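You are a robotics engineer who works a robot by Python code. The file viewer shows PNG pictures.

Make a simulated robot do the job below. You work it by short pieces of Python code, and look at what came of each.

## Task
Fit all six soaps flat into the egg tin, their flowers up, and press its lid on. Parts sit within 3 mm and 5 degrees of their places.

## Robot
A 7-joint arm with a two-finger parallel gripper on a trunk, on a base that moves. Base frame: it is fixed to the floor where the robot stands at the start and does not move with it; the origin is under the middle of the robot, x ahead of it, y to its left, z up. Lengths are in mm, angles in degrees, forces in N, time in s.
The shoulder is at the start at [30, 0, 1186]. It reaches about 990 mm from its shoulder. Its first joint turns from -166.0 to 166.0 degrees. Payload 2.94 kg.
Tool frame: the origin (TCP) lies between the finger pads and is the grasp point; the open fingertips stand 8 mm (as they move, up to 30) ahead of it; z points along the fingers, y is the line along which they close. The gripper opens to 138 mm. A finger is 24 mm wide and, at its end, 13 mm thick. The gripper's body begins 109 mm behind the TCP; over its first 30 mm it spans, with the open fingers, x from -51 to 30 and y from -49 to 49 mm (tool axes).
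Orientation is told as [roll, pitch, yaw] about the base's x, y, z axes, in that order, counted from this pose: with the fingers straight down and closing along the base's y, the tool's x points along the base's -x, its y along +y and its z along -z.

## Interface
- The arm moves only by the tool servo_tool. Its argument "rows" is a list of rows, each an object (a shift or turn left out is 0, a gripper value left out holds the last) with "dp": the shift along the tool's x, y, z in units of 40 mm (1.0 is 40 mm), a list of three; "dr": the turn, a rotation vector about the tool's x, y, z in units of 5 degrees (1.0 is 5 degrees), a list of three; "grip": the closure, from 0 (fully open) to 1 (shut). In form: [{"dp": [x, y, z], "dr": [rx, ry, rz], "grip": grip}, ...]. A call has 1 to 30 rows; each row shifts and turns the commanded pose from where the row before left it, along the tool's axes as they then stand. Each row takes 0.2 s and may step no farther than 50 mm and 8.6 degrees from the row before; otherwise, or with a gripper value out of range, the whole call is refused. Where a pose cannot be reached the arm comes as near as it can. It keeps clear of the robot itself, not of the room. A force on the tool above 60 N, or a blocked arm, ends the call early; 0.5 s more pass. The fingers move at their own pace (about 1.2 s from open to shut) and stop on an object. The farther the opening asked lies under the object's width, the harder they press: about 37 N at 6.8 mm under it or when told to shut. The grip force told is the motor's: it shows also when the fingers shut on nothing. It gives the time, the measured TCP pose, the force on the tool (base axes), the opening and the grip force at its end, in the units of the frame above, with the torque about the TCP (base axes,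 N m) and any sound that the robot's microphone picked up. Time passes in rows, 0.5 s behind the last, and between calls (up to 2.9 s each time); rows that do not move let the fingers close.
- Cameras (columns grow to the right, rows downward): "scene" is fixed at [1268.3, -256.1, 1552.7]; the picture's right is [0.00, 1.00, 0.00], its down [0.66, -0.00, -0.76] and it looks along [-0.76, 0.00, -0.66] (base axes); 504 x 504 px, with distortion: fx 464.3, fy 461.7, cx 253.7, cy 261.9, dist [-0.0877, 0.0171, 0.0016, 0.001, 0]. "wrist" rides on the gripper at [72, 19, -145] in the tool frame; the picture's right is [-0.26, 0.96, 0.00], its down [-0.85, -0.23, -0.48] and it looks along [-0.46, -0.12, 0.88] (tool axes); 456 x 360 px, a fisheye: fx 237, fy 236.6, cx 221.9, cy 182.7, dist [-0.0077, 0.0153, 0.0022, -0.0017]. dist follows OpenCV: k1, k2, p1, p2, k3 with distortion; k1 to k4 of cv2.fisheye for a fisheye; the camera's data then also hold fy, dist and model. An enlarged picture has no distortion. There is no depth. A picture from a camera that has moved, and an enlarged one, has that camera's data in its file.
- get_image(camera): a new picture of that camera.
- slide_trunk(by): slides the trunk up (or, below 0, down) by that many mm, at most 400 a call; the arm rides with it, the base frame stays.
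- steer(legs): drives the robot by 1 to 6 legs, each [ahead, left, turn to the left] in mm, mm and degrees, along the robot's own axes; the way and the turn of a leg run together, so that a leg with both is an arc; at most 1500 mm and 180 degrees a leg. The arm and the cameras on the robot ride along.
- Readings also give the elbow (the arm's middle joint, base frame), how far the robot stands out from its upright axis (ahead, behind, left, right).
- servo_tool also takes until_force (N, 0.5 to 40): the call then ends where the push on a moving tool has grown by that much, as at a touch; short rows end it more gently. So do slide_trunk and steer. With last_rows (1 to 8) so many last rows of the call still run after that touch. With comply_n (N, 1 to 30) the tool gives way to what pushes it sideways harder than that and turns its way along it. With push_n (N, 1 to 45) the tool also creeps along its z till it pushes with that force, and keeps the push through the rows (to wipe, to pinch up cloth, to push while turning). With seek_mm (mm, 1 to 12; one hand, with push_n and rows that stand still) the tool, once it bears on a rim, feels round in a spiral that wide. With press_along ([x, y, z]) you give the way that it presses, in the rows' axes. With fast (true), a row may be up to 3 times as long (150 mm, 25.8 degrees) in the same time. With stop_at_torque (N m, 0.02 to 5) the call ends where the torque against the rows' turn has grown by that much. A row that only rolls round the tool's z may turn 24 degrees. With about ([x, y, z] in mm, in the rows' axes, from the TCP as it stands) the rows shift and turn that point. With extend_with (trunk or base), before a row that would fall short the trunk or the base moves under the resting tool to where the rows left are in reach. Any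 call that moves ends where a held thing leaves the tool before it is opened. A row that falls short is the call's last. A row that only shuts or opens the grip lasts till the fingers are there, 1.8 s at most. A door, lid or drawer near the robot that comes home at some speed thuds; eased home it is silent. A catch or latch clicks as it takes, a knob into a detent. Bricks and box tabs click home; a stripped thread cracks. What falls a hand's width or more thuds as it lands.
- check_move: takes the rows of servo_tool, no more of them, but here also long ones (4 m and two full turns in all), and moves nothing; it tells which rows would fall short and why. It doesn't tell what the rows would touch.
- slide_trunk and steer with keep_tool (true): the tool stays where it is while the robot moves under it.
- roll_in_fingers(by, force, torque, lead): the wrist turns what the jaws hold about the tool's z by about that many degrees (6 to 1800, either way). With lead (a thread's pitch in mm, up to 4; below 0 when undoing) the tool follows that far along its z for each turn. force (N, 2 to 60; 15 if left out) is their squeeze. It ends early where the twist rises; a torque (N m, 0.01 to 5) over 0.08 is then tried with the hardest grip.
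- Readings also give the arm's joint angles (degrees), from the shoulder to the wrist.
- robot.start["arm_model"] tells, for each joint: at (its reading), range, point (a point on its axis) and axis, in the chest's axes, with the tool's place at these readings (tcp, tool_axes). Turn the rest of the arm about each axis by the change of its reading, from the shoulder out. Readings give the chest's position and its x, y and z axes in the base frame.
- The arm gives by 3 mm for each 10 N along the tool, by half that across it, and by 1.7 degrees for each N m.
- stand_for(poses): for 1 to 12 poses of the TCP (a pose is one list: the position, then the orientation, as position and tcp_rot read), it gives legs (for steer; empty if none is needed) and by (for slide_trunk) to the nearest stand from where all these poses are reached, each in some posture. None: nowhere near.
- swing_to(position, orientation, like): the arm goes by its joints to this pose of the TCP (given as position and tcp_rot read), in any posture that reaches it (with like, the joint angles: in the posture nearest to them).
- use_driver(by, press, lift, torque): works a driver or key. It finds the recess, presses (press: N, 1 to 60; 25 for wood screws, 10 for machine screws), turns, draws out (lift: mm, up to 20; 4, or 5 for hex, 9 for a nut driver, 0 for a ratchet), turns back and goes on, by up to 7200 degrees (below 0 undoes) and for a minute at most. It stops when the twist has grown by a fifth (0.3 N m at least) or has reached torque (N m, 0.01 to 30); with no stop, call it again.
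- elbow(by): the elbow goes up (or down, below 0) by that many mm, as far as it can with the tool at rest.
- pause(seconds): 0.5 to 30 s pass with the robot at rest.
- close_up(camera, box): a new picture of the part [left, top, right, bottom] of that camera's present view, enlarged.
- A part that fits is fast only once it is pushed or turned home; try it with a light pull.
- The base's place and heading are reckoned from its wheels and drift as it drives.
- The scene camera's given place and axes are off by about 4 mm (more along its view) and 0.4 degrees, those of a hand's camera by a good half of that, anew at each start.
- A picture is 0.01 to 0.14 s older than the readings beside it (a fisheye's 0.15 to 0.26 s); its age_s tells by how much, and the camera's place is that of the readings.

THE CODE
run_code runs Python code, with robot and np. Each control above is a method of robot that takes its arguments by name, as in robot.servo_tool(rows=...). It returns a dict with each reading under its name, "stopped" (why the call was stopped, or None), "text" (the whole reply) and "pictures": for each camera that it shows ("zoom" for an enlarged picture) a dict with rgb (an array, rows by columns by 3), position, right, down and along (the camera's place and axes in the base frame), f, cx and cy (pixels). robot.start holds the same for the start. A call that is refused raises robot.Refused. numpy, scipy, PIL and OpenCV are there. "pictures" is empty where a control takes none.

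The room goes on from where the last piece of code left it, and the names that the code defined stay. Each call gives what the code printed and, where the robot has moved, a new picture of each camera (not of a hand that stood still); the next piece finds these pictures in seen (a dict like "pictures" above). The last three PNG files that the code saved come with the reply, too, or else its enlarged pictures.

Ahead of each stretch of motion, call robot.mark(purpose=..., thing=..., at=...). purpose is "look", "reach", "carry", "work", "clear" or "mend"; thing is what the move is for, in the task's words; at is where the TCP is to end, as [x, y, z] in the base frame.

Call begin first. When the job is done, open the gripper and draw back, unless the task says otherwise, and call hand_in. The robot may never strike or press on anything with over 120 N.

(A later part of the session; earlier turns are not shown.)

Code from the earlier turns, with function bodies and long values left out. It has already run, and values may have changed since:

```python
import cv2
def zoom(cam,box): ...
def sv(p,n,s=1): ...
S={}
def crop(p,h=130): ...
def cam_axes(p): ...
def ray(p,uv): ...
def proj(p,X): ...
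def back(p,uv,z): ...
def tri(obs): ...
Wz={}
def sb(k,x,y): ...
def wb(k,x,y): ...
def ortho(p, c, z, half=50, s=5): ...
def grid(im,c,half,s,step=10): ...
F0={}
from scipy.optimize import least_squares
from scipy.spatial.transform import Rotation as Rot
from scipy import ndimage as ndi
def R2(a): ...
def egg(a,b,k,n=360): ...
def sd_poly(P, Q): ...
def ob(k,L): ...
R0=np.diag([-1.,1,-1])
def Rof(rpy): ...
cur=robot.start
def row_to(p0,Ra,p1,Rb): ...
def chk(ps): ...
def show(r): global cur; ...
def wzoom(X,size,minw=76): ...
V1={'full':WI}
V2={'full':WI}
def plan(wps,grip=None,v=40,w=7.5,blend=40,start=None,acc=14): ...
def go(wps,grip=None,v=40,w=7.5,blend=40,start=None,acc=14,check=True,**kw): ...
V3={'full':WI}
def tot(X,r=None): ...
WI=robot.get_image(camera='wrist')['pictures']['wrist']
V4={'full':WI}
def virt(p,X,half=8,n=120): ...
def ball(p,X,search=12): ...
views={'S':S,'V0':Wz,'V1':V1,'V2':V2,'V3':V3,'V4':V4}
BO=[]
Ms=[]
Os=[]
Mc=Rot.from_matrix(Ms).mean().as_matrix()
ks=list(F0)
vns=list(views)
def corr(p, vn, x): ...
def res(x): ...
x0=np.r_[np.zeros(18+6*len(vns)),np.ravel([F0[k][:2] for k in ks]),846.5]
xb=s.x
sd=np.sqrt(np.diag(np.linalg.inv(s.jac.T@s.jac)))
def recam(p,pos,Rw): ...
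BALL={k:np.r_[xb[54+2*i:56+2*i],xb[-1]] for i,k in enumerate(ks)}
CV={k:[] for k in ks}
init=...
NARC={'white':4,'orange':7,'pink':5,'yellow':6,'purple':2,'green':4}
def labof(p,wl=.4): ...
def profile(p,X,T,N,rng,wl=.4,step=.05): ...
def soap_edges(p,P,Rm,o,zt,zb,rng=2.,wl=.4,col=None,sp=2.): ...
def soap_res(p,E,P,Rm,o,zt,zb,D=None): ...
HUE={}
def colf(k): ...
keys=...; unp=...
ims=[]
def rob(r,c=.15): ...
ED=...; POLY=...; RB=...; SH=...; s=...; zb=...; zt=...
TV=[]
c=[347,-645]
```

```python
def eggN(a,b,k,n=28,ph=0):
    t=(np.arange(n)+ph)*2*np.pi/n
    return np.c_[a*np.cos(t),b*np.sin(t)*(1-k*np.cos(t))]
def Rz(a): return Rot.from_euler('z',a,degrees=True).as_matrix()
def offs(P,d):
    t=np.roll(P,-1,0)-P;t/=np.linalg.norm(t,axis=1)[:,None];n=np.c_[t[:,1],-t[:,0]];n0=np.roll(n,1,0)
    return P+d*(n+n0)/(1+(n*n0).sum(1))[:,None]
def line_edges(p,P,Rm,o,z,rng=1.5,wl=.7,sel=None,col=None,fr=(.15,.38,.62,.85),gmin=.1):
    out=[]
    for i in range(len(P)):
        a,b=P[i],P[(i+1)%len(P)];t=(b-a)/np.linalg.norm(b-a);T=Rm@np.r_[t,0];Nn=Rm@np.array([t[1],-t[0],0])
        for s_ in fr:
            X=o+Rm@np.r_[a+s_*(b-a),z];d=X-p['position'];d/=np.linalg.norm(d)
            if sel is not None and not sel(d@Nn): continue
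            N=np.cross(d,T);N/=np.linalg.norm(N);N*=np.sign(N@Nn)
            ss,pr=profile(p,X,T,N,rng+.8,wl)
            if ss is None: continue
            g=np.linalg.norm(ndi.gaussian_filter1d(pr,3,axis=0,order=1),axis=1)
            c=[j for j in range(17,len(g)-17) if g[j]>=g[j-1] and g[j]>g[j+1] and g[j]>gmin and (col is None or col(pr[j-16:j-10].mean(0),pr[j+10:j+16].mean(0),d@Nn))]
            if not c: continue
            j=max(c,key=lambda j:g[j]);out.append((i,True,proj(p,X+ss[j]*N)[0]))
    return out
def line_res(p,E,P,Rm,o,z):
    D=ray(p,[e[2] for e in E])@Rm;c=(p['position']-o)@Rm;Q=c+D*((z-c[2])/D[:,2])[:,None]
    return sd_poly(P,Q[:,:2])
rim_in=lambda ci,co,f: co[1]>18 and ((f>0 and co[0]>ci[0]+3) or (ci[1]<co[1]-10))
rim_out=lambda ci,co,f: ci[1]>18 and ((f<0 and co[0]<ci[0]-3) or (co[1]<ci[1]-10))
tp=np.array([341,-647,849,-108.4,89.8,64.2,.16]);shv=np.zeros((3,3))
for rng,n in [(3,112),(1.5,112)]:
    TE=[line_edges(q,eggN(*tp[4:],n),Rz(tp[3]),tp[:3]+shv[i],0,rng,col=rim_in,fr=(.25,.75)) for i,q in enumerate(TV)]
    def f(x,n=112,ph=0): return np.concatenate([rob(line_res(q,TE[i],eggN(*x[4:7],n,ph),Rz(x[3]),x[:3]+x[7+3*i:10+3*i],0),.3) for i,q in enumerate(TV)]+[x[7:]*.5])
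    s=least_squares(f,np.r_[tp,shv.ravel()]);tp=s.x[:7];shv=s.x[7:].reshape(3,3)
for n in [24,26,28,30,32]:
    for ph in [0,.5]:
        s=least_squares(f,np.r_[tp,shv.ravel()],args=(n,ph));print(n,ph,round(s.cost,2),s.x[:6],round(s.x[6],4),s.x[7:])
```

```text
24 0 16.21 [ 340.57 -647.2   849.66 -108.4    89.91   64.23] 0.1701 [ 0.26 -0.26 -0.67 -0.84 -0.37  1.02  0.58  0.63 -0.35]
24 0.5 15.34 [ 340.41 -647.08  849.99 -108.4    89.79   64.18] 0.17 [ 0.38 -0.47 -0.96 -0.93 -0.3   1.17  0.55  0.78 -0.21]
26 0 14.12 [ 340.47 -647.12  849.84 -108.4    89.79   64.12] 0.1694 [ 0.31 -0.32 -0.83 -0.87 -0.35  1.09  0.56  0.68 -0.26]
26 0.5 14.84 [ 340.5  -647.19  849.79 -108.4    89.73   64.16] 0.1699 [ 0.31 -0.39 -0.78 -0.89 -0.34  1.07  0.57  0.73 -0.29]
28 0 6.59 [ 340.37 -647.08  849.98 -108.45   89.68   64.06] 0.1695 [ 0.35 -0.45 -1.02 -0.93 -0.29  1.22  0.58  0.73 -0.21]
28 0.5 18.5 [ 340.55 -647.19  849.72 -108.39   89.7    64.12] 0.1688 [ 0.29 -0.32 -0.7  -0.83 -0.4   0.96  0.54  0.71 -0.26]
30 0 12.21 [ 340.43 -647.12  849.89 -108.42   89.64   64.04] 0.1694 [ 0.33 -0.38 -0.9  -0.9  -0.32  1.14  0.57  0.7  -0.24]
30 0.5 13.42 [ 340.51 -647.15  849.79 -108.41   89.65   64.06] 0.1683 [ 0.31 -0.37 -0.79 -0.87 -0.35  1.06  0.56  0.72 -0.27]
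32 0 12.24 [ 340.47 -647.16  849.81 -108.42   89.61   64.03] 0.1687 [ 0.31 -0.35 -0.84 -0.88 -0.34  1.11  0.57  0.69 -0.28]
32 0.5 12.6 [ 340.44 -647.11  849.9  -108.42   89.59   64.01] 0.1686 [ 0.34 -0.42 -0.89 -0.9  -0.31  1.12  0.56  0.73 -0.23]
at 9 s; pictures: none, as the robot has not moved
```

```python
s=least_squares(f,np.r_[tp,shv.ravel()],args=(28,0));tp=s.x[:7];shv=s.x[7:].reshape(3,3)
EG=eggN(*tp[4:7])
for i,q in enumerate(TV):
    E=line_edges(q,offs(EG,2.2),Rz(tp[3]),tp[:3]+shv[i],0,1.2,col=rim_out);print('wall',np.median(line_res(q,E,EG,Rz(tp[3]),tp[:3]+shv[i],0)),len(E))
    E=line_edges(q,EG,Rz(tp[3]),tp[:3]+shv[i],-17,3,sel=lambda f:f>.15,col=lambda ci,co,f:ci[1]<co[1]-10)
    print('floor',least_squares(lambda z:rob(line_res(q,E,EG,Rz(tp[3]),tp[:3]+shv[i],z[0]),.5),[-17]).x)
order=['orange','purple','yellow','pink','green','white'];t0={'orange':338,'purple':70,'yellow':95,'pink':167,'green':229,'white':278}
Ed=egg(tp[4]-1.5,tp[5]-1.5,.17);x0=[]
for k in order:
    A=POLY[k][:NARC[k]+1];ch=np.linalg.norm(A[-1]-A[0]);i=t0[k];js=(i+np.arange(1,170))%360;j=js[np.argmin(abs(np.linalg.norm(Ed[js]-Ed[i],axis=1)-ch))]
    v=Ed[j]-Ed[i];w=A[-1]-A[0];an=np.degrees(np.arctan2(v[1],v[0])-np.arctan2(w[1],w[0]));x0+=[*(Ed[i]-R2(an)@A[0]),an];print(k,i,j)
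x0=np.array(x0)
def placed(x): return {k:POLY[k]@R2(x[3*i+2]).T+x[3*i:3*i+2] for i,k in enumerate(order)}
def edge(P,i): return P[i],P[(i+1)%len(P)]
Pl=placed(x0);pairs=[]
for k in order:
    for i in range(NARC[k],len(POLY[k])):
        a,b=edge(Pl[k],i)
        m=min(((np.linalg.norm(a-edge(Pl[k2],j)[1])+np.linalg.norm(b-edge(Pl[k2],j)[0]),k2,j) for k2 in order if k2!=k for j in range(NARC[k2],len(POLY[k2]))))
        pairs.append((k,i,m[1],m[2]))
def pres(x,verbose=False):
    Pl=placed(x);out=[]
    for k in order:
        Q=np.array([Pl[k][i]+f_*(Pl[k][i+1]-Pl[k][i]) for i in range(NARC[k]) for f_ in(.25,.75)]);d=-sd_poly(EG,Q);out+=list(d-x[18])
        if verbose: print(k,'wall',d)
    for k,i,k2,j in pairs:
        a,b=edge(Pl[k],i);c,d=edge(Pl[k2],j);t=(b-a)/np.linalg.norm(b-a);n=np.array([t[1],-t[0]]);g=np.array([(c+f_*(d-c)-a)@n for f_ in(.15,.85)]);out+=list(g-x[19])
        if verbose and k<k2: print(k,k2,g,round(np.linalg.norm(b-a),1),round(np.linalg.norm(d-c),1))
    return out
s=least_squares(pres,np.r_[x0,1.5,1.5],loss='soft_l1',f_scale=.2);print(s.x[18:],s.fun.std());pres(s.x,True);LAY={k:s.x[3*i:3*i+3] for i,k in enumerate(order)}
COL={'white':(255,255,255),'green':(140,220,110),'orange':(255,170,90),'pink':(255,160,200),'yellow':(250,240,100),'purple':(180,150,240)}
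im=np.full((700,950,3),90,np.uint8);px=lambda P:np.round(np.c_[475+5*P[:,0],350-5*P[:,1]]).astype(np.int32)
cv2.polylines(im,[px(EG)],True,(255,0,100),2)
wrap=lambda a:(a+180)%360-180
for k,P in placed(s.x).items():
    cv2.fillPoly(im,[px(P)],COL[k]);cv2.circle(im,tuple(px(LAY[k][None,:2])[0]),52,(0,0,0),1);print(k,LAY[k],'turn',wrap(LAY[k][2]+tp[3]),'at',tp[:2]+R2(tp[3])@LAY[k][:2])
sv(im,'a.png')
```

```text
wall 2.828108422288202 74
floor [-16.34]
wall 2.443884266853565 77
floor [-16.18]
wall 2.3946038608826874 78
floor [-16.19]
orange 338 69
purple 70 93
yellow 95 165
pink 167 239
green 229 274
white 278 333
[0.89 1.45] 0.08269496699378774
orange wall [0.79 0.69 0.82 0.7  0.95 0.9  0.86 0.88 0.9  0.88 1.   0.96 0.91 0.78]
purple wall [0.78 0.89 0.92 1.13]
yellow wall [0.94 0.82 0.81 0.86 0.96 0.99 0.95 1.05 0.85 0.85 0.84 0.81]
pink wall [0.94 0.95 0.72 0.76 0.85 0.83 0.9  0.96 0.87 0.84]
green wall [0.97 0.95 0.86 0.93 0.87 0.91 0.85 0.9 ]
white wall [0.99 1.01 0.94 0.99 0.93 0.95 0.85 0.87]
orange purple [1.23 1.41] 53.3 53.1
orange white [1.41 1.65] 56.4 57.2
purple yellow [1.44 1.45] 65.3 63.8
purple white [1.52 1.49] 25.1 24.5
pink purple [1.4  1.34] 7.3 7.1
pink yellow [1.45 1.49] 57.3 56.3
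green white [1.5  1.45] 45.6 45.7
green purple [1.49 1.45] 37.3 38.0
green pink [1.46 1.47] 57.2 59.0
orange [ 57.14  16.19 128.4 ] turn 19.958851362980568 at [ 337.65 -706.41]
purple [ 4.06 24.02 64.54] turn -43.90681733015623 at [ 361.87 -658.53]
yellow [ -44.23   35.01 -109.04] turn 142.51826834183953 at [ 387.58 -616.2 ]
pink [ -60.27  -15.6  -199.01] turn 52.548365040783096 at [ 344.64 -584.97]
green [-13.61 -38.11 -94.22] turn 157.3307400904959 at [ 308.52 -622.11]
white [ 40.12 -27.49 113.37] turn 4.929224261421041 at [ 301.6  -676.44]
at 9 s; pictures: a.png
```

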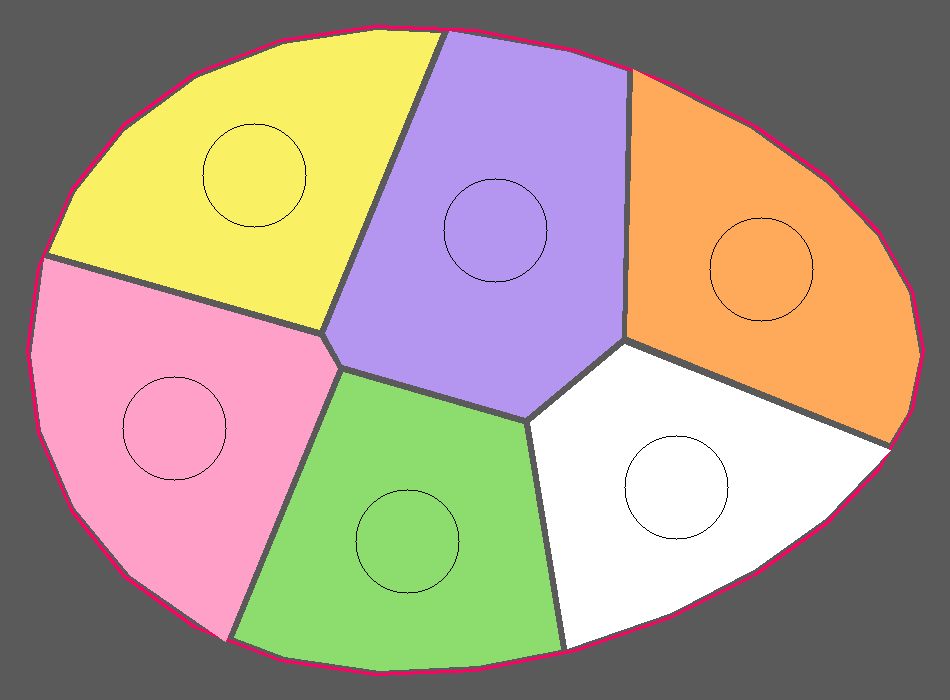

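```python
Mcal=Mc@Rot.from_rotvec(Mc.T@xb[3:6],degrees=True).as_matrix().T
Oc=np.array([72,19,-145.])+Mc.T@xb[:3]
def cal(p,pose=None):
    pose=np.r_[p['tcp'],p['rot']] if pose is None else np.array(pose,float)
    Rt=Rof(pose[3:]);q=dict(p);q['position']=pose[:3]+Rt@Oc;q['right'],q['down'],q['along']=Mcal@Rt.T;return q
def intool(p):
    q=dict(p);q['position']=Oc.copy();q['right'],q['down'],q['along']=Mcal;return q
q=intool(V4['purple']);print(back(q,np.array([(273,638),(344,838),(611,548)])/2-.25,29.5))
q=intool(V3['fing']);print(back(q,np.array([(266,410),(335,610),(649,310)])/2-.25,29.5))
fz=wzoom(np.array(cur['position'])-[0,0,30],60)
q=cal(fz,[0,0,0,0,0,0]);sv(grid(ortho(q,[0,0],-29.5,32,14),[0,0],32,14,5),'a.png')
def petal(p,c):
    q=ortho(p,c[:2],c[2]-2.5,14,10);lab=cv2.cvtColor(q,cv2.COLOR_RGB2Lab).astype(float);return q
sv(np.hstack([petal([c for c in CV[k] if c['name']==('V4' if k=='purple' else 'V3')][0],BALL[k]) for k in ks]),'b.png')
```

```text
[[ 12.92 -18.68  29.5 ]
 [-11.4  -18.37  29.5 ]
 [ 13.2   17.42  29.5 ]]
[[ 12.89 -20.95  29.5 ]
 [-11.42 -20.98  29.5 ]
 [ 13.01  19.91  29.5 ]]
at 9 s; pictures: a.png, b.png
```

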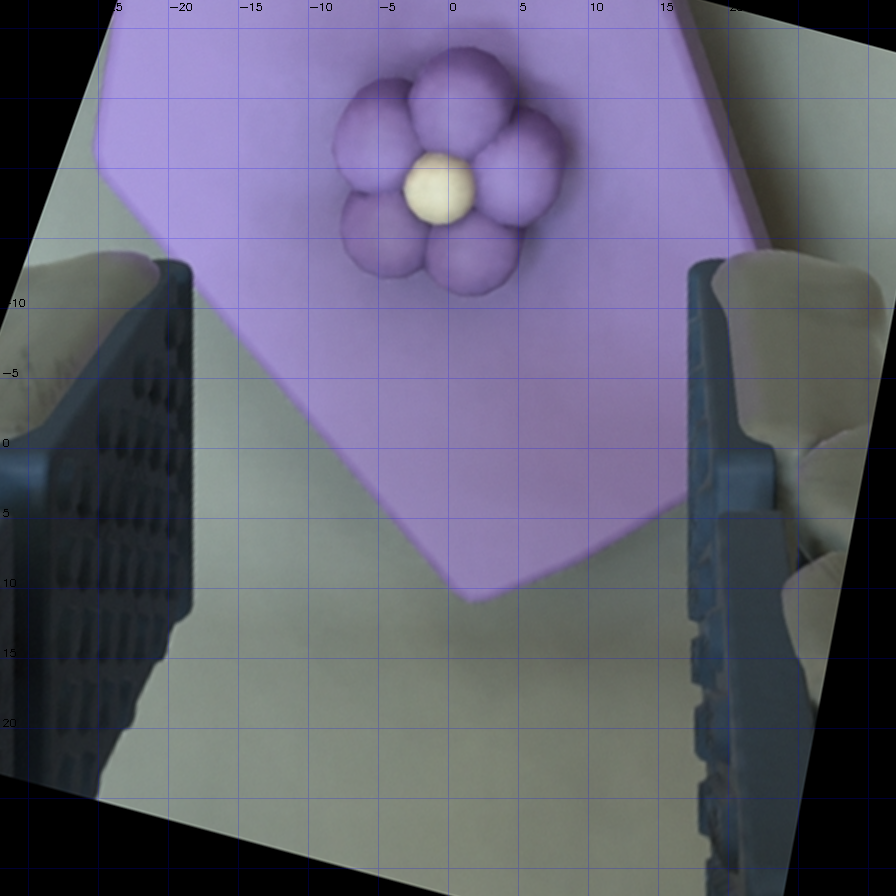

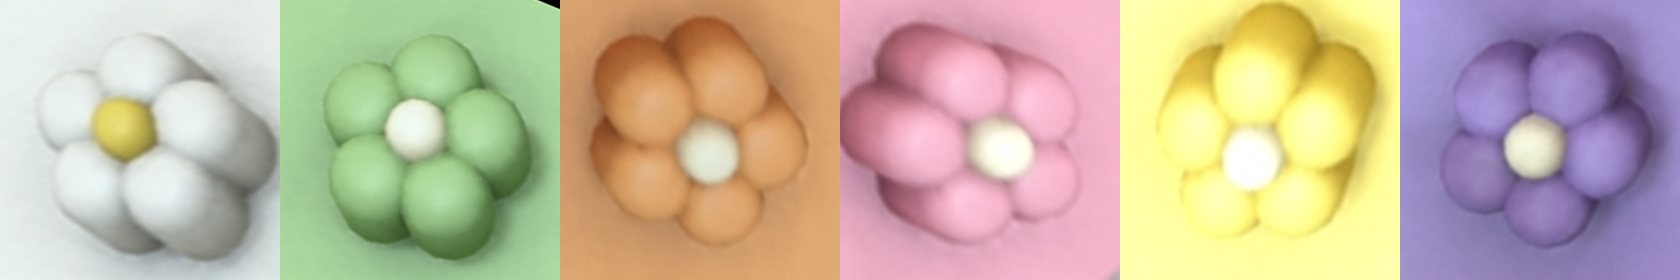

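```python
Oc=Oc+[-.5,.6,0]
def fused(p):
    Rt=cam_axes(p).T@Mc;a=np.r_[p['position']-Rt@[71.6,19.4,-144.8],Rot.from_matrix(Rt@R0).as_euler('xyz',degrees=True)];b=np.r_[p['tcp'],p['rot']]
    a[5]+=360*np.round((b[5]-a[5])/360);return (a+b)/2
def Rxyz(v): return Rot.from_euler('z',v[2],degrees=True).as_matrix() if not(v[0] or v[1]) else Rot.from_rotvec([v[0],v[1],0],degrees=True).as_matrix()@Rz(v[2])
def fit_soap(qs,k,x0,sig=(20,20,.7,.05,.05,10),rngs=(4,1.5,1.0),useball=True,draw=None,toponly=False):
    x0=np.array(x0,float);x=x0.copy();qs=qs if isinstance(qs,list) else [qs];bs=[]
    if useball:
        d,rad,_=ball(qs[0],x[:3],7);bs=[(qs[0],d)];x[:3]=qs[0]['position']+d*(x[2]-qs[0]['position'][2])/d[2]
    for rng in rngs:
        Es=[soap_edges(q,POLY[k],Rxyz(x[3:]),x[:3],zt,zb,rng,1. if k=='white' else .3,colf(k)) for q in qs]
        if k=='white' or toponly: Es=[[e for e in E if e[1]] for E in Es]
        f=lambda x:np.concatenate([rob(soap_res(q,E,POLY[k],Rxyz(x[3:]),x[:3],zt,zb),.15 if rng<2 else .6)/.25 for q,E in zip(qs,Es) if E]+[np.cross(d,x[:3]-q['position'])/.15 for q,d in bs]+[(x-x0)/np.array(sig)])
        s=least_squares(f,x);x=s.x
    rs=[soap_res(q,E,POLY[k],Rxyz(x[3:]),x[:3],zt,zb) for q,E in zip(qs,Es)]
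    print(k,'fit',x,'sd',np.sqrt(np.diag(np.linalg.inv(s.jac.T@s.jac))),[(len(r),int((abs(r)<.3).sum()),round(float(np.median(r)),2),round(float(np.median(abs(r))),2)) for r in rs])
    if draw is not None:
        for e_,rr in zip(Es[0],rs[0]): cv2.circle(draw,tuple(np.round(e_[2]).astype(int)),1,(0,0,255) if abs(rr)<.3 else (255,0,0),-1)
    return x
pose=fused(V4['purple']);print(pose)
xs=fit_soap(cal(V4['purple'],pose),'purple',[*BALL['purple'],0,0,0])
ZG=xs[2]+zt+30+1.5
tgt=[xs[0],xs[1],ZG,-10.55+xs[5]];print(tgt)
robot.mark(purpose='reach',thing='purple soap',at=[float(v) for v in tgt[:3]])
r=go([[tgt[0],tgt[1],ZG+20,tgt[3]],tgt],v=5,w=1.2,acc=3,blend=10,start=pose,until_force=3)
def look(X,size,minw=76):
    global WI
    WI=robot.get_image(camera='wrist')['pictures']['wrist'];return wzoom(X,size,minw)
z5=look(xs[:3]-[0,0,12],110);pose=fused(z5);print(pose)
im=z5['rgb'].copy();x5=fit_soap(cal(z5,pose),'purple',xs,sig=(20,20,3,.05,.05,10),draw=im);sv(im,'a.png',2)
print('ball in tool',(x5[:3]-pose[:3])@Rof(pose[3:]))
```

```text
[831.58 -42.75 916.26  -0.26  -0.06 -15.92]
purple fit [824.45 -45.15 848.6    0.    -0.01  -0.07] sd [0.09 0.1  0.3  0.05 0.05 0.17] [(64, 59, -0.01, 0.02)]
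[np.float64(824.4479129017066), np.float64(-45.146540263939144), np.float64(871.7165980419309), np.float64(-10.621134813917973)]
{'stopped': None, 'time': 11.8, 'position': [823.3, -45.6, 870.1], 'tcp_rot': [0.1, 0.0, -10.9], 'force': [-0.8, 0.7, 0.1], 'wrist_torque': [0.0, 0.03, 0.03], 'finger_gap': 34.0, 'finger_force': 0.0, 'joint angles': [-34.4, 67.8, -11.5, 53.6, 12.6, 59.6, 16.2], 'robot x, y, heading': [145.5, -166.3, -18.4], 'chest position': [144.5, -164.2, 1185.5]}
["joints allow a turn about the tool's z of: [170.0, -210.0]"]
[823.78 -46.08 870.08   0.11   0.   -10.84]
purple fit [824.51 -45.88 846.24   0.    -0.02  -0.11] sd [0.09 0.1  0.25 0.05 0.05 0.19] [(64, 51, -0.01, 0.03)]
ball in tool [-0.68  0.28 23.84]
at 12 s; pictures: scene, wrist, a.png
```

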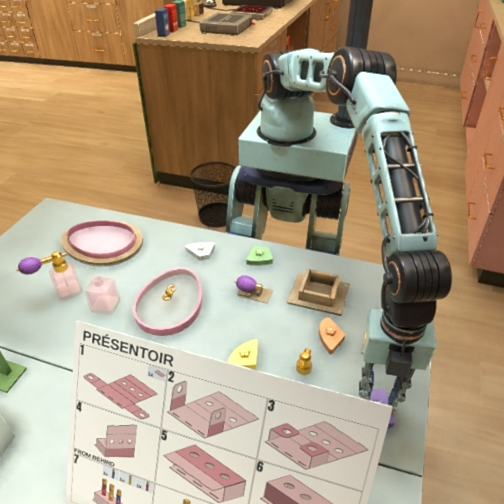

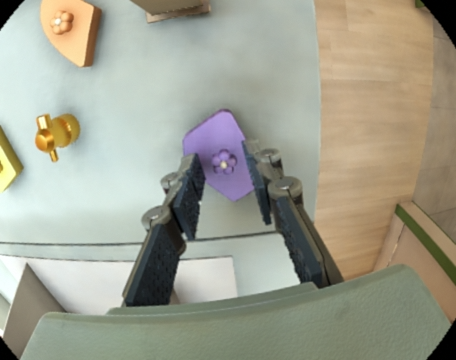

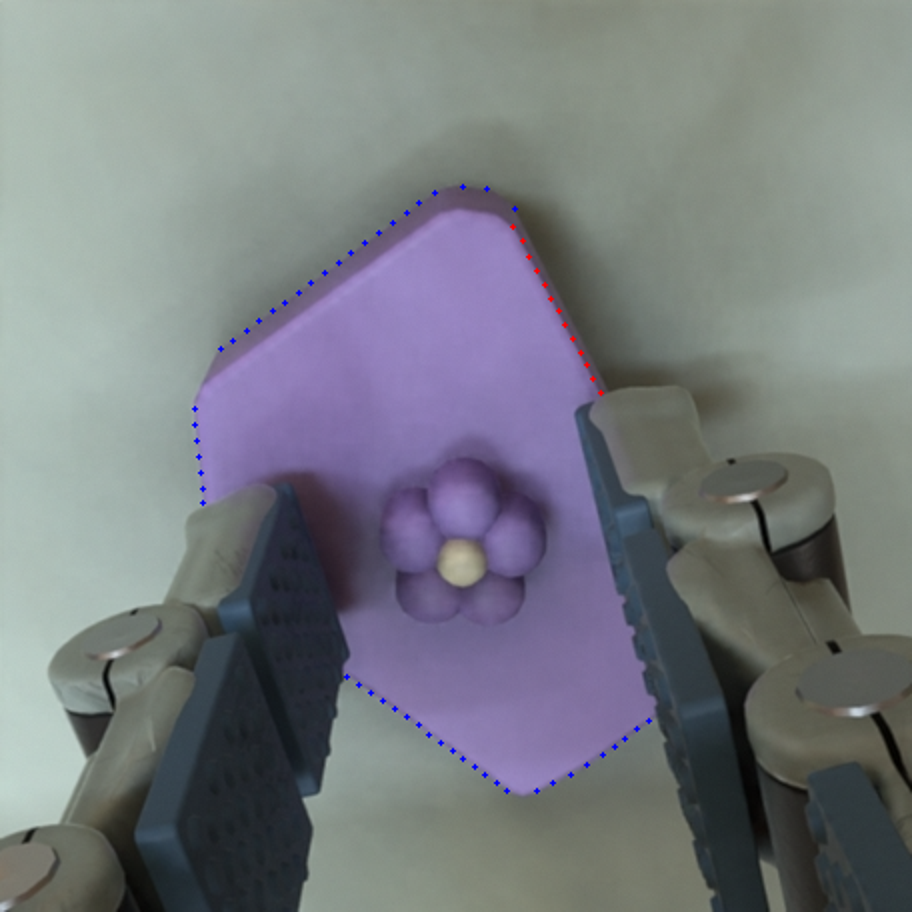

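```python
r=robot.servo_tool(rows=[{'grip':0.885}]);show(r)
z6=look(xs[:3]-[0,0,12],110);pose=fused(z6);print(pose)
im=z6['rgb'].copy();x6=fit_soap(cal(z6,pose),'purple',x5,sig=(20,20,3,.05,.05,10),draw=im);sv(im,'a.png',2)
print('ball in tool',(x6[:3]-pose[:3])@Rof(pose[3:]))
```

```text
{'stopped': None, 'time': 12.9, 'position': [823.3, -45.5, 870.2], 'tcp_rot': [0.2, 0.0, -10.9], 'force': [0.3, 0.3, 0.6], 'wrist_torque': [-0.02, 0.01, 0.01], 'finger_gap': 20.1, 'finger_force': 14.5, 'joint angles': [-34.4, 67.8, -11.4, 53.7, 12.6, 59.5, 16.1], 'robot x, y, heading': [145.5, -166.3, -18.4], 'chest position': [144.4, -164.2, 1185.5]}
['mean force: [-0.11, -0.07, -0.05]', "joints allow a turn about the tool's z of: [170.0, -210.0]"]
[823.78 -45.95 870.18   0.19  -0.01 -10.84]
purple fit [824.67 -45.71 847.18  -0.01  -0.02  -0.11] sd [0.12 0.15 0.47 0.05 0.05 0.2 ] [(59, 45, 0.0, 0.04)]
ball in tool [-0.83  0.33 23.01]
at 13 s; pictures: scene, wrist, a.png
```

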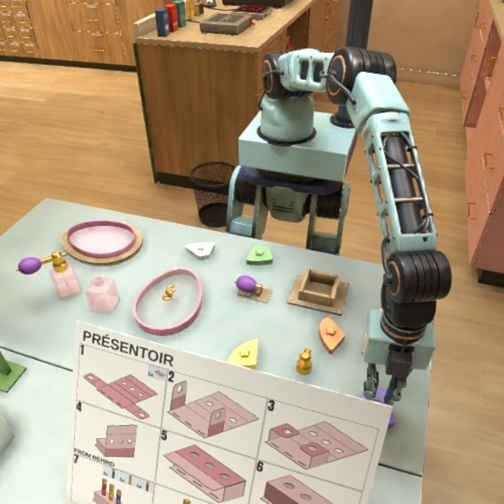

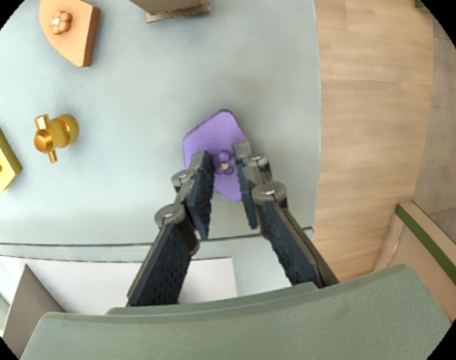

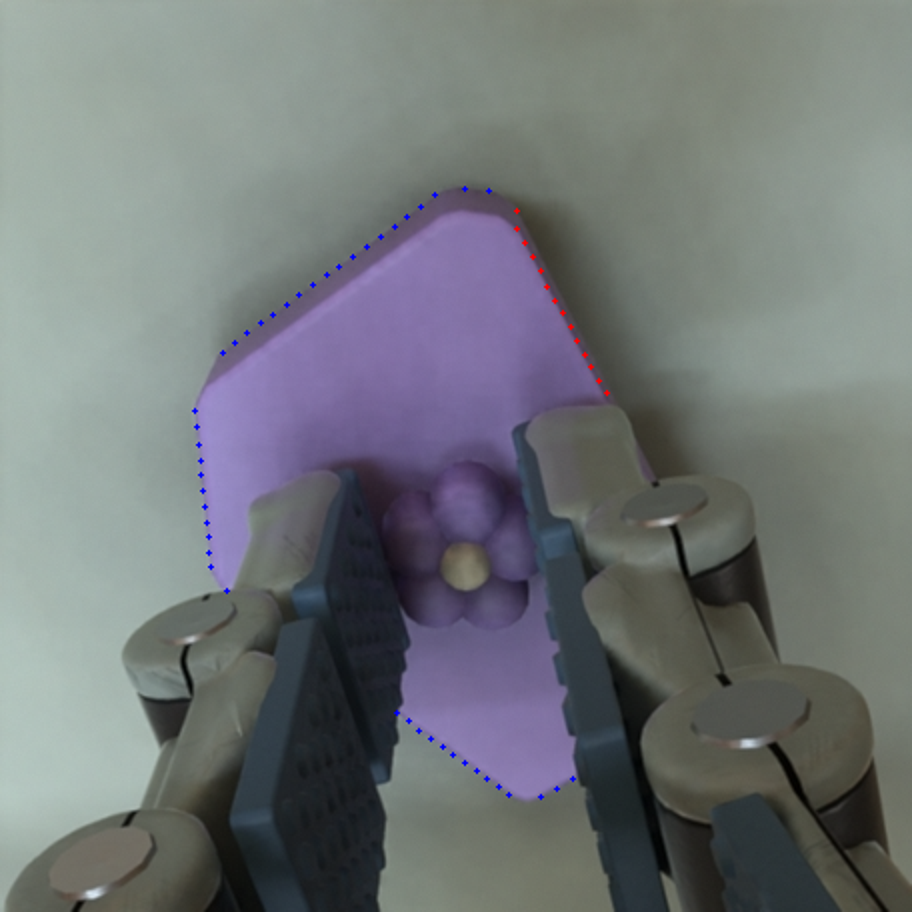

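```python
def place_of(k,t): return np.r_[t[:2]+R2(t[3])@LAY[k][:2],t[2]-16.25-zb,wrap(LAY[k][2]+t[3])]
def tcp_for(k,xh,pose,t):
    g=place_of(k,t);dy=wrap(g[3]-xh[5]);return np.r_[g[:3]+Rz(dy)@(pose[:3]-xh[:3]),pose[5]+dy]
g=tcp_for('purple',x6,pose,tp);print(g)
robot.mark(purpose='carry',thing='purple soap',at=[float(v) for v in g[:3]])
r=go([[pose[0],pose[1],975,pose[5]],[g[0]+25,g[1]+33,965,g[3]],[g[0],g[1],g[2]+26,g[3]]],v=42,acc=12,blend=55,start=pose)
def snap(k):
    P=np.array(cur['position'])
    a=look(P-[0,0,35],115);b=wzoom(tp[:3],200);c=zoom('scene',[102-46,242-46,102+46,242+46])
    return a,b,c
A7=snap('purple')
sv(A7[0],'a.png',2);sv(A7[1],'b.png',2);sv(A7[2],'c.png',2)
```

```text
[ 361.06 -658.08  880.81  -54.64]
{'stopped': None, 'time': 18.2, 'position': [362.5, -656.6, 905.5], 'tcp_rot': [0.1, -0.1, -54.7], 'force': [0.2, 0.6, -0.9], 'wrist_torque': [-0.04, -0.01, 0.0], 'finger_gap': 20.1, 'finger_force': 14.1, 'joint angles': [32.5, 45.9, -24.7, 97.7, 26.7, 42.3, -34.1], 'robot x, y, heading': [145.5, -166.3, -18.4], 'chest position': [144.4, -164.2, 1186.1]}
["joints allow a turn about the tool's z of: [230.0, -200.0]"]
at 18 s; pictures: scene, wrist, a.png, b.png, c.png
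```

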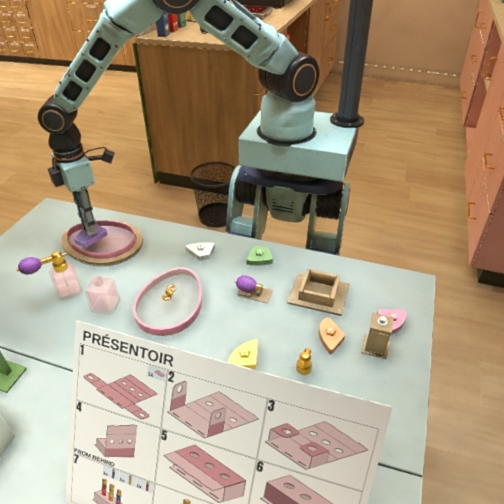

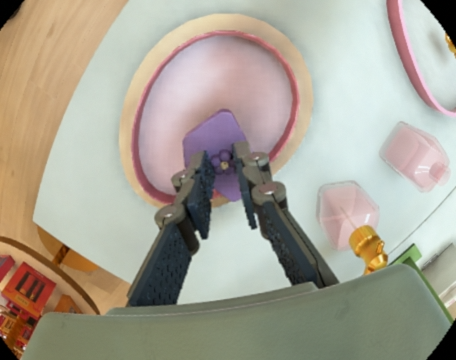

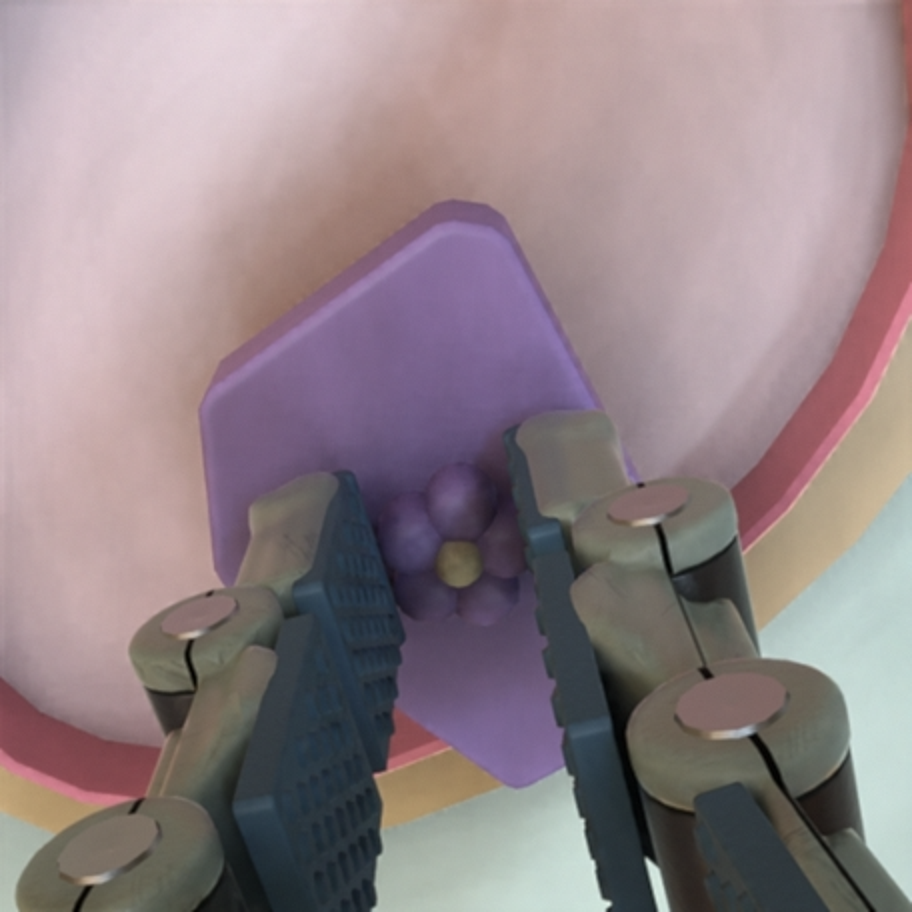

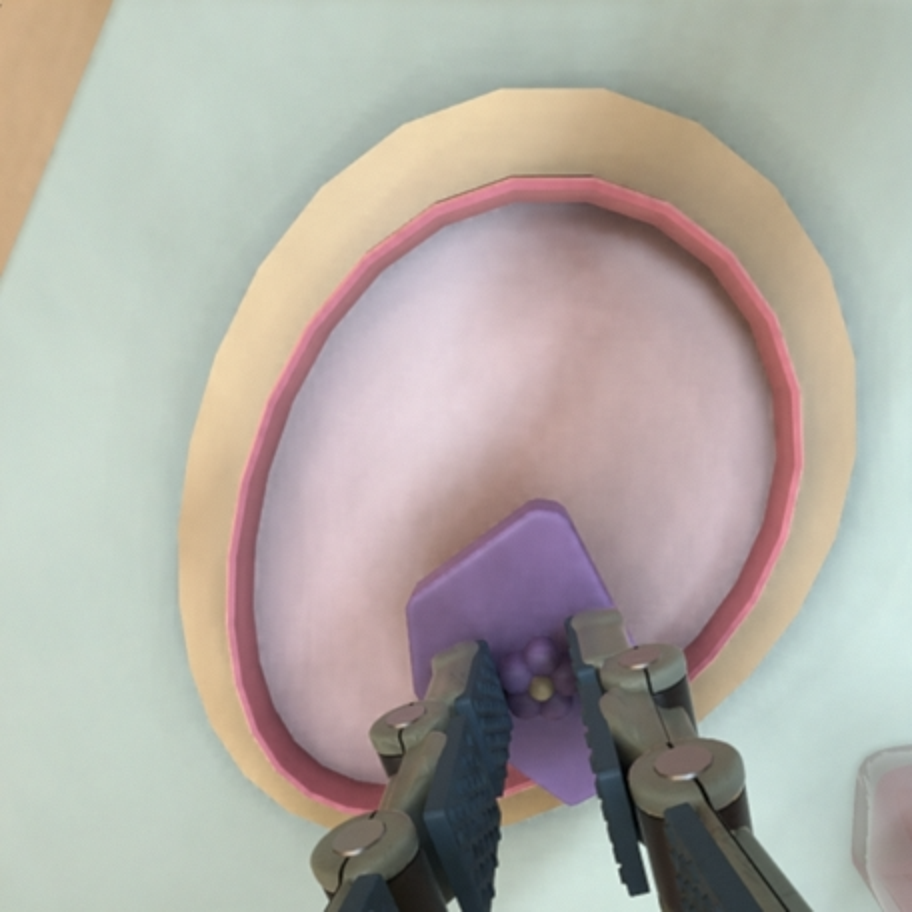

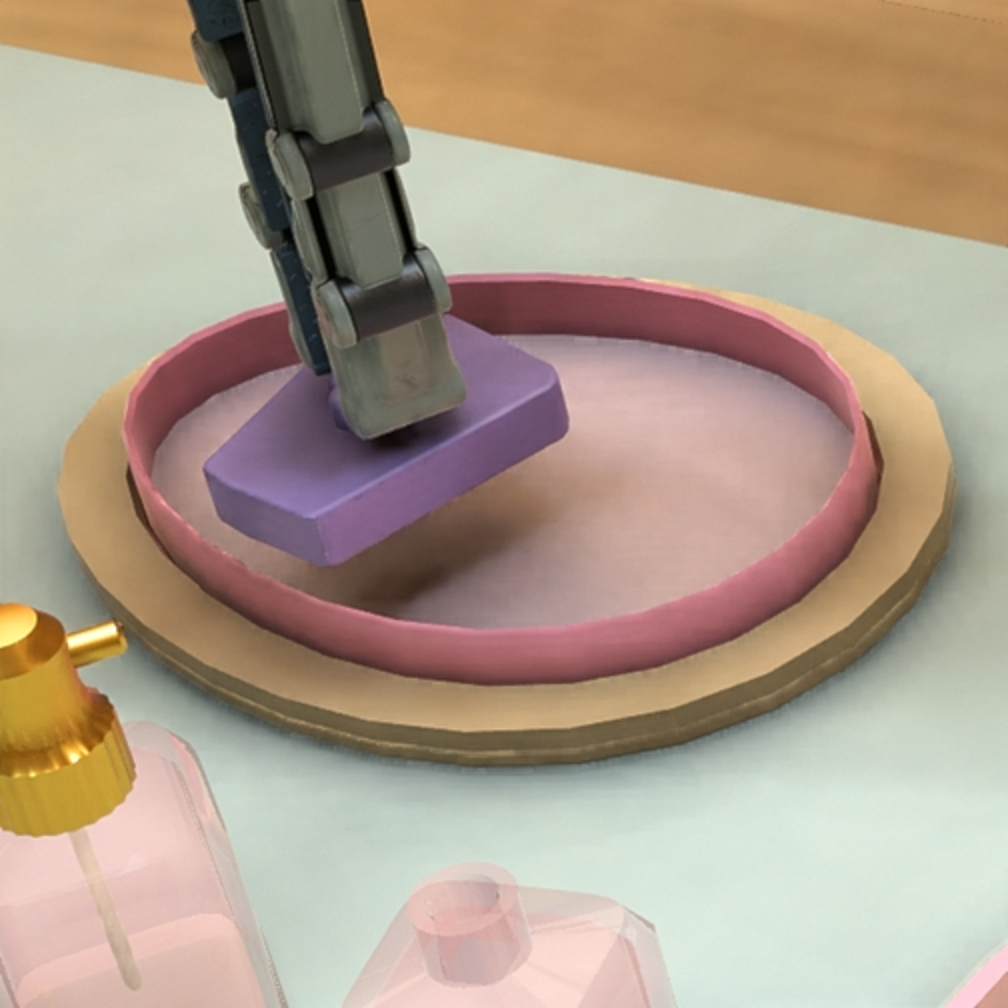

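```python
def chroma(c,wl): return c[1:]/(c[0]/wl+16)*80
def soap_edges(p,P,Rm,o,zt,zb,rng=2.,wl=.4,col=None,sp=2.):
    out=[]
    for i in range(len(P)):
        a,b=P[i],P[(i+1)%len(P)];L=np.linalg.norm(b-a);t=(b-a)/L;n=np.array([t[1],-t[0]])
        def marg(u,v):
            an=np.arccos(np.clip(u@v/np.linalg.norm(u)/np.linalg.norm(v),-1,1));return 1.2+2.*np.tan(an/2)
        m0=marg(a-P[i-1],t);m1=marg(P[(i+2)%len(P)]-b,t)
        for s_ in (np.linspace(m0,L-m1,max(2,int((L-m0-m1)/sp)+1)) if L>m0+m1 else [L*m0/(m0+m1)]):
            T=Rm@np.r_[t,0];Nn=Rm@np.r_[n,0];Xm=o+Rm@np.r_[a+s_*t,zt]
            top=(p['position']-Xm)@Nn<0
            A=o+Rm@np.r_[a+s_*t-RB*n,zt-RB if top else zb+RB]
            N=np.cross(A-p['position'],T);N/=np.linalg.norm(N);N*=np.sign(N@Nn);X=A+RB*N
            ss,pr=profile(p,X,T,N,rng+.8,wl)
            if ss is None: continue
            g=np.linalg.norm(ndi.gaussian_filter1d(pr,3,axis=0,order=1),axis=1)
            c=[(j,pr[j-16:j-10].mean(0),pr[j+10:j+16].mean(0)) for j in range(17,len(g)-17) if g[j]>=g[j-1] and g[j]>g[j+1] and g[j]>.1]
            if col is not None: c=[u for u in c if col(u[1],u[2],wl) and g[u[0]]>.5*g[max(0,u[0]-12):u[0]+12].max()]
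            if not c: continue
            j=max(c,key=lambda u:g[u[0]]**.3*np.linalg.norm(chroma(u[1],wl)-chroma(u[2],wl)) if wl<1 else g[u[0]])[0]
            out.append((i,top,proj(p,X+ss[j]*N)[0]))
    return out
def colf(k):
    if k=='white': return None
    h=HUE[k]/np.linalg.norm(HUE[k])
    return lambda ci,co,wl: ci[1:]@h>.8*np.linalg.norm(ci[1:]) and np.linalg.norm(chroma(ci,wl)-chroma(co,wl))>9
red=lambda c:c[1]>17 and -.3*c[1]<c[2]<.7*c[1]
WT,FD=2.4,16.25
def tin_edges(q,x,rng,floor=True):
    Rm=Rxyz(x[3:]);o=x[:3]
    Eo=line_edges(q,offs(EG,WT),Rm,o,0,rng,.3,sel=lambda f:f>.08,col=lambda ci,co,f:red(ci) and co[1]<ci[1]-10)
    Ei=line_edges(q,EG,Rm,o,0,rng,.7,col=lambda ci,co,f:red(co) and ((f>.1 and co[0]>ci[0]+2 and red(ci)) or (f<-.02 and ci[1]<co[1]-10)))
    Ef=line_edges(q,EG,Rm,o,-FD,rng,.3,sel=lambda f:f>.1,col=lambda ci,co,f:red(co) and ci[1]<co[1]-10) if floor else []
    return Eo,Ei,Ef
def tin_res(q,E,x,WT_=None,FD_=None):
    Rm=Rxyz(x[3:]);o=x[:3];w=WT if WT_ is None else WT_;fd=FD if FD_ is None else FD_
    return [line_res(q,e,P,Rm,o,z) if e else np.zeros(0) for e,P,z in zip(E,[offs(EG,w),EG,EG],[0,0,-fd])]
def fit_tin(qs,x0,sig=(20,20,3,.07,.07,5),rngs=(3,1.2,.8),floor=False):
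    x0=np.array(x0,float);x=x0.copy()
    for rng in rngs:
        Es=[tin_edges(q,x,rng,floor) for q in qs]
        s=least_squares(lambda x:np.concatenate([rob(np.concatenate(tin_res(q,E,x)),.2 if rng<2 else .6)/.3 for q,E in zip(qs,Es)]+[(x-x0)/np.array(sig)]),x);x=s.x
    rs=[np.concatenate(u) for u in zip(*[tin_res(q,E,x) for q,E in zip(qs,Es)])]
    print('tin',x,[(len(r),round(float(np.median(r)),2),round(float(np.median(abs(r-np.median(r)))),2)) for r in rs if len(r)]);return x
def quads():
    return [wzoom(np.r_[tp[:2]+R2(tp[3])@np.array(c),tp[2]],112) for c in [(45,28),(-45,30),(-45,-30),(45,-28)]]
def totin(q,x):
    Rm=Rxyz(x[3:]);return recam(q,Rm.T@(q['position']-x[:3]),Rm.T)
Q7=quads();pose=fused(A7[0]);print(pose)
T0=np.r_[tp[:3],0,0,tp[3]]
xt=fit_tin([cal(q,pose) for q in Q7],T0,floor=True);xt=fit_tin([cal(q,pose) for q in Q7],T0)
scal=lambda p:recam(p,*corr(p,'S',xb))
xts=fit_tin([scal(A7[2])],T0,sig=(5,5,2,.1,.1,1),floor=True)
xts0=fit_tin([scal(S['tin'])],T0,sig=(5,5,2,.1,.1,1),floor=True)
def moved(x,p0,p1):
    dR=Rof(p1[3:])@Rof(p0[3:]).T;return np.r_[p1[:3]+dR@(x[:3]-p0[:3]),xyzof(dR@Rxyz(x[3:]))]
def xyzof(R):
    z=R[:,2];v=np.cross([0,0,1],z);n=np.linalg.norm(v);v=v/max(n,1e-12)*np.degrees(np.arcsin(n));Q=Rot.from_rotvec(-v,degrees=True).as_matrix()@R
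    return np.r_[v[:2],np.degrees(np.arctan2(Q[1,0],Q[0,0]))]
def rel(x,t):
    Rm=Rxyz(t[3:]);return np.r_[Rm.T@(x[:3]-t[:3]),xyzof(Rm.T@Rxyz(x[3:]))]
xp=rel(moved(x6,fused(z6),pose),xt);print('predicted',xp,'goal',LAY['purple'])
im=A7[0]['rgb'].copy();im2=A7[2]['rgb'].copy()
xa=fit_soap([totin(cal(A7[0],pose),xt)],'purple',xp,sig=(3,3,1,.3,.3,3),rngs=(1.5,1))
xa=fit_soap([totin(cal(A7[0],pose),xt),totin(scal(A7[2]),xts)],'purple',xp,sig=(3,3,3,1,1,3),rngs=(2.5,1.2,1),draw=im)
sv(im,'a.png',2)
```

```text
[ 362.12 -656.73  904.86    0.12   -0.07  -54.72]
tin [ 341.97 -643.32  848.65   -0.13    0.1  -108.64] [(114, -0.24, 0.17), (118, 0.05, 0.1), (127, 0.04, 0.1)]
tin [ 341.98 -643.39  848.64   -0.09    0.05 -108.58] [(114, -0.2, 0.17), (118, 0.1, 0.11)]
tin [ 340.74 -647.48  849.06    0.01   -0.08 -108.52] [(43, 0.56, 0.42), (93, -0.0, 0.07), (1, -0.32, 0.0)]
tin [ 341.27 -647.27  849.44    0.04   -0.06 -108.6 ] [(52, 0.81, 0.35), (98, -0.0, 0.08), (44, -0.0, 0.06)]
predicted [ 6.49 24.25 33.21  0.04 -0.01 64.6 ] goal [ 4.06 24.02 64.54]
purple fit [ 6.17 24.19 33.75  0.13 -0.04 64.53] sd [0.11 0.09 0.25 0.24 0.24 0.17] [(56, 56, 0.0, 0.0)]
purple fit [ 6.14 24.35 33.59 -0.38 -0.3  64.47] sd [0.08 0.06 0.07 0.16 0.17 0.16] [(55, 55, 0.05, 0.05), (83, 82, -0.0, 0.06)]
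at 18 s; pictures: a.png
```

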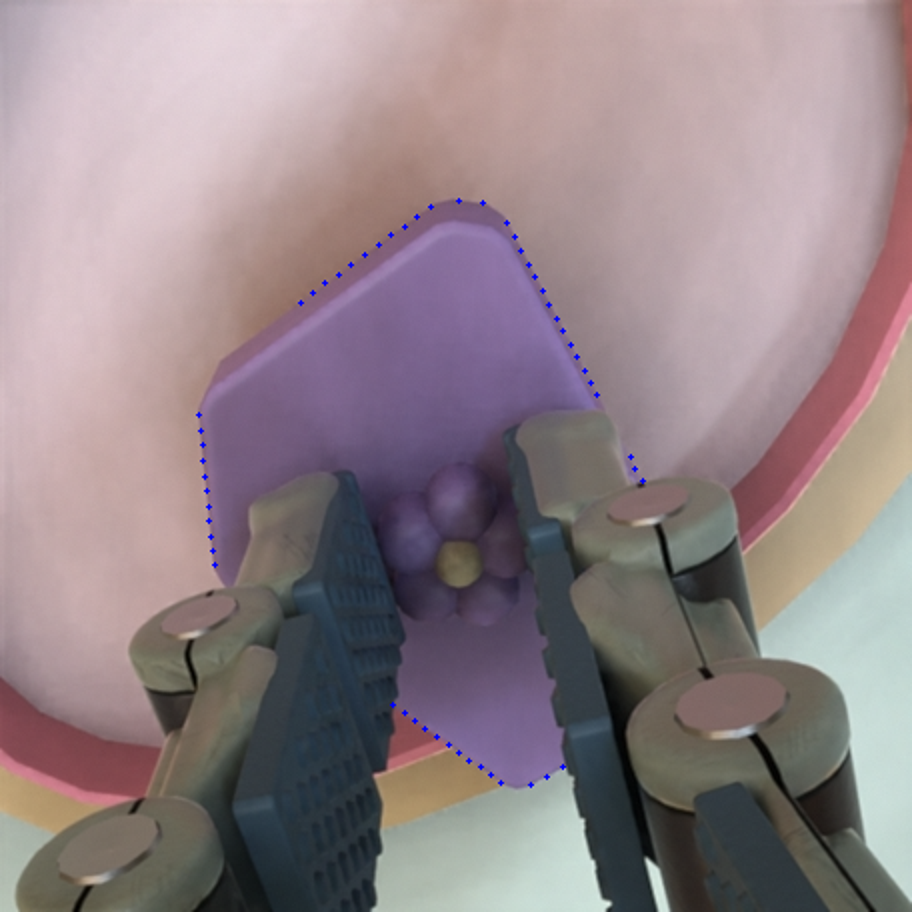

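```python
qs=[cal(q,pose) for q in Q7];Es=[tin_edges(q,xt,1.2) for q in qs];q0=scal(S['tin']);E0=tin_edges(q0,xts0,1.8)
def tres(q,E,x,m):
    P=eggN(m[3],m[4],m[5]);Rm=Rxyz(x[3:])
    return np.concatenate([line_res(q,e,P_,Rm,x[:3],z) if e else np.zeros(0) for e,P_,z in zip(E,[offs(P,m[0]),P,P],[m[1],0,-m[2]])])
f=lambda v:np.concatenate([rob(tres(q,E,v[:6],v[12:]))/.2 for q,E in zip(qs,Es)]+[rob(tres(q0,E0,v[6:12],v[12:]))/.2,v[3:5]/.07,v[9:11]/.05,[(v[2]-849)/1.5,(v[8]-849.5)/1.5]])
s=least_squares(f,np.r_[xt,xts0,2,.9,16.25,tp[4:7]]);print(s.x[:6],s.x[6:12],s.x[12:],s.x[-1],np.median(abs(s.fun))*.2)
TM=s.x[12:];WT,RH,FD=TM[:3];EG=eggN(*TM[3:]);xts0=s.x[6:12]
def tin_edges(q,x,rng,floor=True):
    Rm=Rxyz(x[3:]);o=x[:3]
    Eo=line_edges(q,offs(EG,WT),Rm,o,RH,rng,.3,sel=lambda f:f>.08,col=lambda ci,co,f:red(ci) and co[1]<ci[1]-10)
    Ei=line_edges(q,EG,Rm,o,0,rng,.7,col=lambda ci,co,f:red(co) and ((f>.1 and co[0]>ci[0]+2 and red(ci)) or (f<-.02 and ci[1]<co[1]-10)))
    Ef=line_edges(q,EG,Rm,o,-FD,rng,.3,sel=lambda f:f>.1,col=lambda ci,co,f:red(co) and ci[1]<co[1]-10) if floor else []
    return Eo,Ei,Ef
def tin_res(q,E,x):
    Rm=Rxyz(x[3:]);o=x[:3]
    return [line_res(q,e,P,Rm,o,z) if e else np.zeros(0) for e,P,z in zip(E,[offs(EG,WT),EG,EG],[RH,0,-FD])]
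xt=fit_tin(qs,xt,floor=True,rngs=(1,));_=fit_tin(qs,xt,rngs=(1,))
xa=fit_soap([totin(cal(A7[0],pose),xt),totin(scal(A7[2]),xts0)],'purple',xa*[1,1,1,0,0,1],sig=(3,3,3,.5,.5,3),rngs=(1.2,1))
s=least_squares(pres,np.r_[np.ravel([LAY[k] for k in order]),1,1.5],loss='soft_l1',f_scale=.2);print(s.x[18:],s.fun.std());LAY={k:s.x[3*i:3*i+3] for i,k in enumerate(order)};print(LAY)
def aim(k,xa,xt,pose,goal=None):
    gl=LAY[k] if goal is None else goal;dy=wrap(gl[2]-xa[5]);Rm=Rxyz(xt[3:])
    b=xt[:3]+Rm@xa[:3];g=xt[:3]+Rm@np.r_[gl[:2],-FD-zb]
    return np.r_[g+Rz(dy)@(pose[:3]-b),pose[5]+dy]
g=aim('purple',xa,xt,pose);print(g)
r=go([[g[0],g[1],g[2]+21,g[3]],[g[0],g[1],g[2]+18.5,g[3]]],v=3,w=1,acc=2,blend=2,start=pose,until_force=3)
def measure(k,xprev,pprev,tprev,floor=False,scene=True,sig=(3,3,3,.5,.5,3)):
    global A,Q
    A=snap(k);Q=quads();pose=fused(A[0]);print('pose',pose)
    xt=fit_tin([cal(q,pose) for q in Q],tprev*[1,1,1,0,0,1],floor=floor)
    xp=rel(moved(xprev,pprev,pose),xt);print('pred',xp)
    im=A[0]['rgb'].copy()
    xa=fit_soap([totin(cal(A[0],pose),xt)]+([totin(scal(A[2]),xts0)] if scene else []),k,xp,sig=sig,rngs=(1.8,1.1,.9),draw=im)
    print('off',xa[[0,1]]-LAY[k][:2],round(wrap(xa[5]-LAY[k][2]),2),'height over floor',round(xa[2]+FD+zb,2))
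    sv(np.hstack([cv2.resize(im,(504,504)),A[2]['rgb']]),'a.png',1.7)
    return xa,xt,pose
def world(xa,xt):
    Rm=Rxyz(xt[3:]);return np.r_[xt[:3]+Rm@xa[:3],xyzof(Rm@Rxyz(xa[3:]))]
xa,xt,pose=measure('purple',world(xa,xt),pose,xt,True)
```

```text
[ 341.85 -643.16  848.96   -0.1     0.02 -108.66] [ 341.67 -647.05  849.76    0.08    0.03 -108.57] [ 1.68  1.15 16.26 89.71 63.8   0.17] 0.16892487678036974 0.05704065745581277
tin [ 341.86 -643.12  848.94   -0.13    0.05 -108.67] [(115, 0.0, 0.12), (118, 0.01, 0.04), (127, -0.02, 0.04)]
tin [ 341.86 -643.04  848.96   -0.14    0.06 -108.63] [(114, -0.01, 0.07), (116, -0.01, 0.07)]
purple fit [ 6.19 24.41 33.66 -0.21 -0.22 64.64] sd [0.08 0.07 0.07 0.16 0.16 0.15] [(56, 56, -0.01, 0.06), (83, 82, 0.0, 0.05)]
[0.61 1.63] 0.06849239896516411
{'orange': array([ 57.43,  16.21, 128.43]), 'purple': array([ 4.09, 24.07, 64.44]), 'yellow': array([ -44.38,   35.09, -109.14]), 'pink': array([ -60.51,  -15.62, -198.98]), 'green': array([-13.67, -38.17, -94.26]), 'white': array([ 40.26, -27.58, 113.29])}
[ 362.46 -654.69  879.    -54.92]
{'stopped': None, 'time': 19.3, 'position': [361.0, -655.1, 897.6], 'tcp_rot': [0.1, -0.1, -54.7], 'force': [0.3, -0.1, -2.3], 'wrist_torque': [-0.02, -0.01, -0.02], 'finger_gap': 20.1, 'finger_force': 14.2, 'joint angles': [32.6, 46.4, -24.3, 98.0, 27.0, 41.5, -34.3], 'robot x, y, heading': [145.5, -166.3, -18.4], 'chest position': [144.4, -164.3, 1186.1]}
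["joints allow a turn about the tool's z of: [230.0, -200.0]"]
pose [ 361.52 -656.04  897.52    0.13   -0.09  -54.71]
tin [ 341.01 -644.83  848.54   -0.04    0.01 -108.71] [(111, 0.0, 0.13), (115, 0.0, 0.05), (124, 0.0, 0.05)]
pred [ 3.75 23.89 26.73 -0.21 -0.33 64.69]
purple fit [ 3.65 23.91 27.47  0.01 -0.39 64.93] sd [0.08 0.07 0.07 0.15 0.17 0.17] [(48, 47, -0.05, 0.07), (85, 83, -0.01, 0.05)]
off [-0.44 -0.17] 0.5 height over floor 19.66
at 19 s; pictures: scene, wrist, a.png
```

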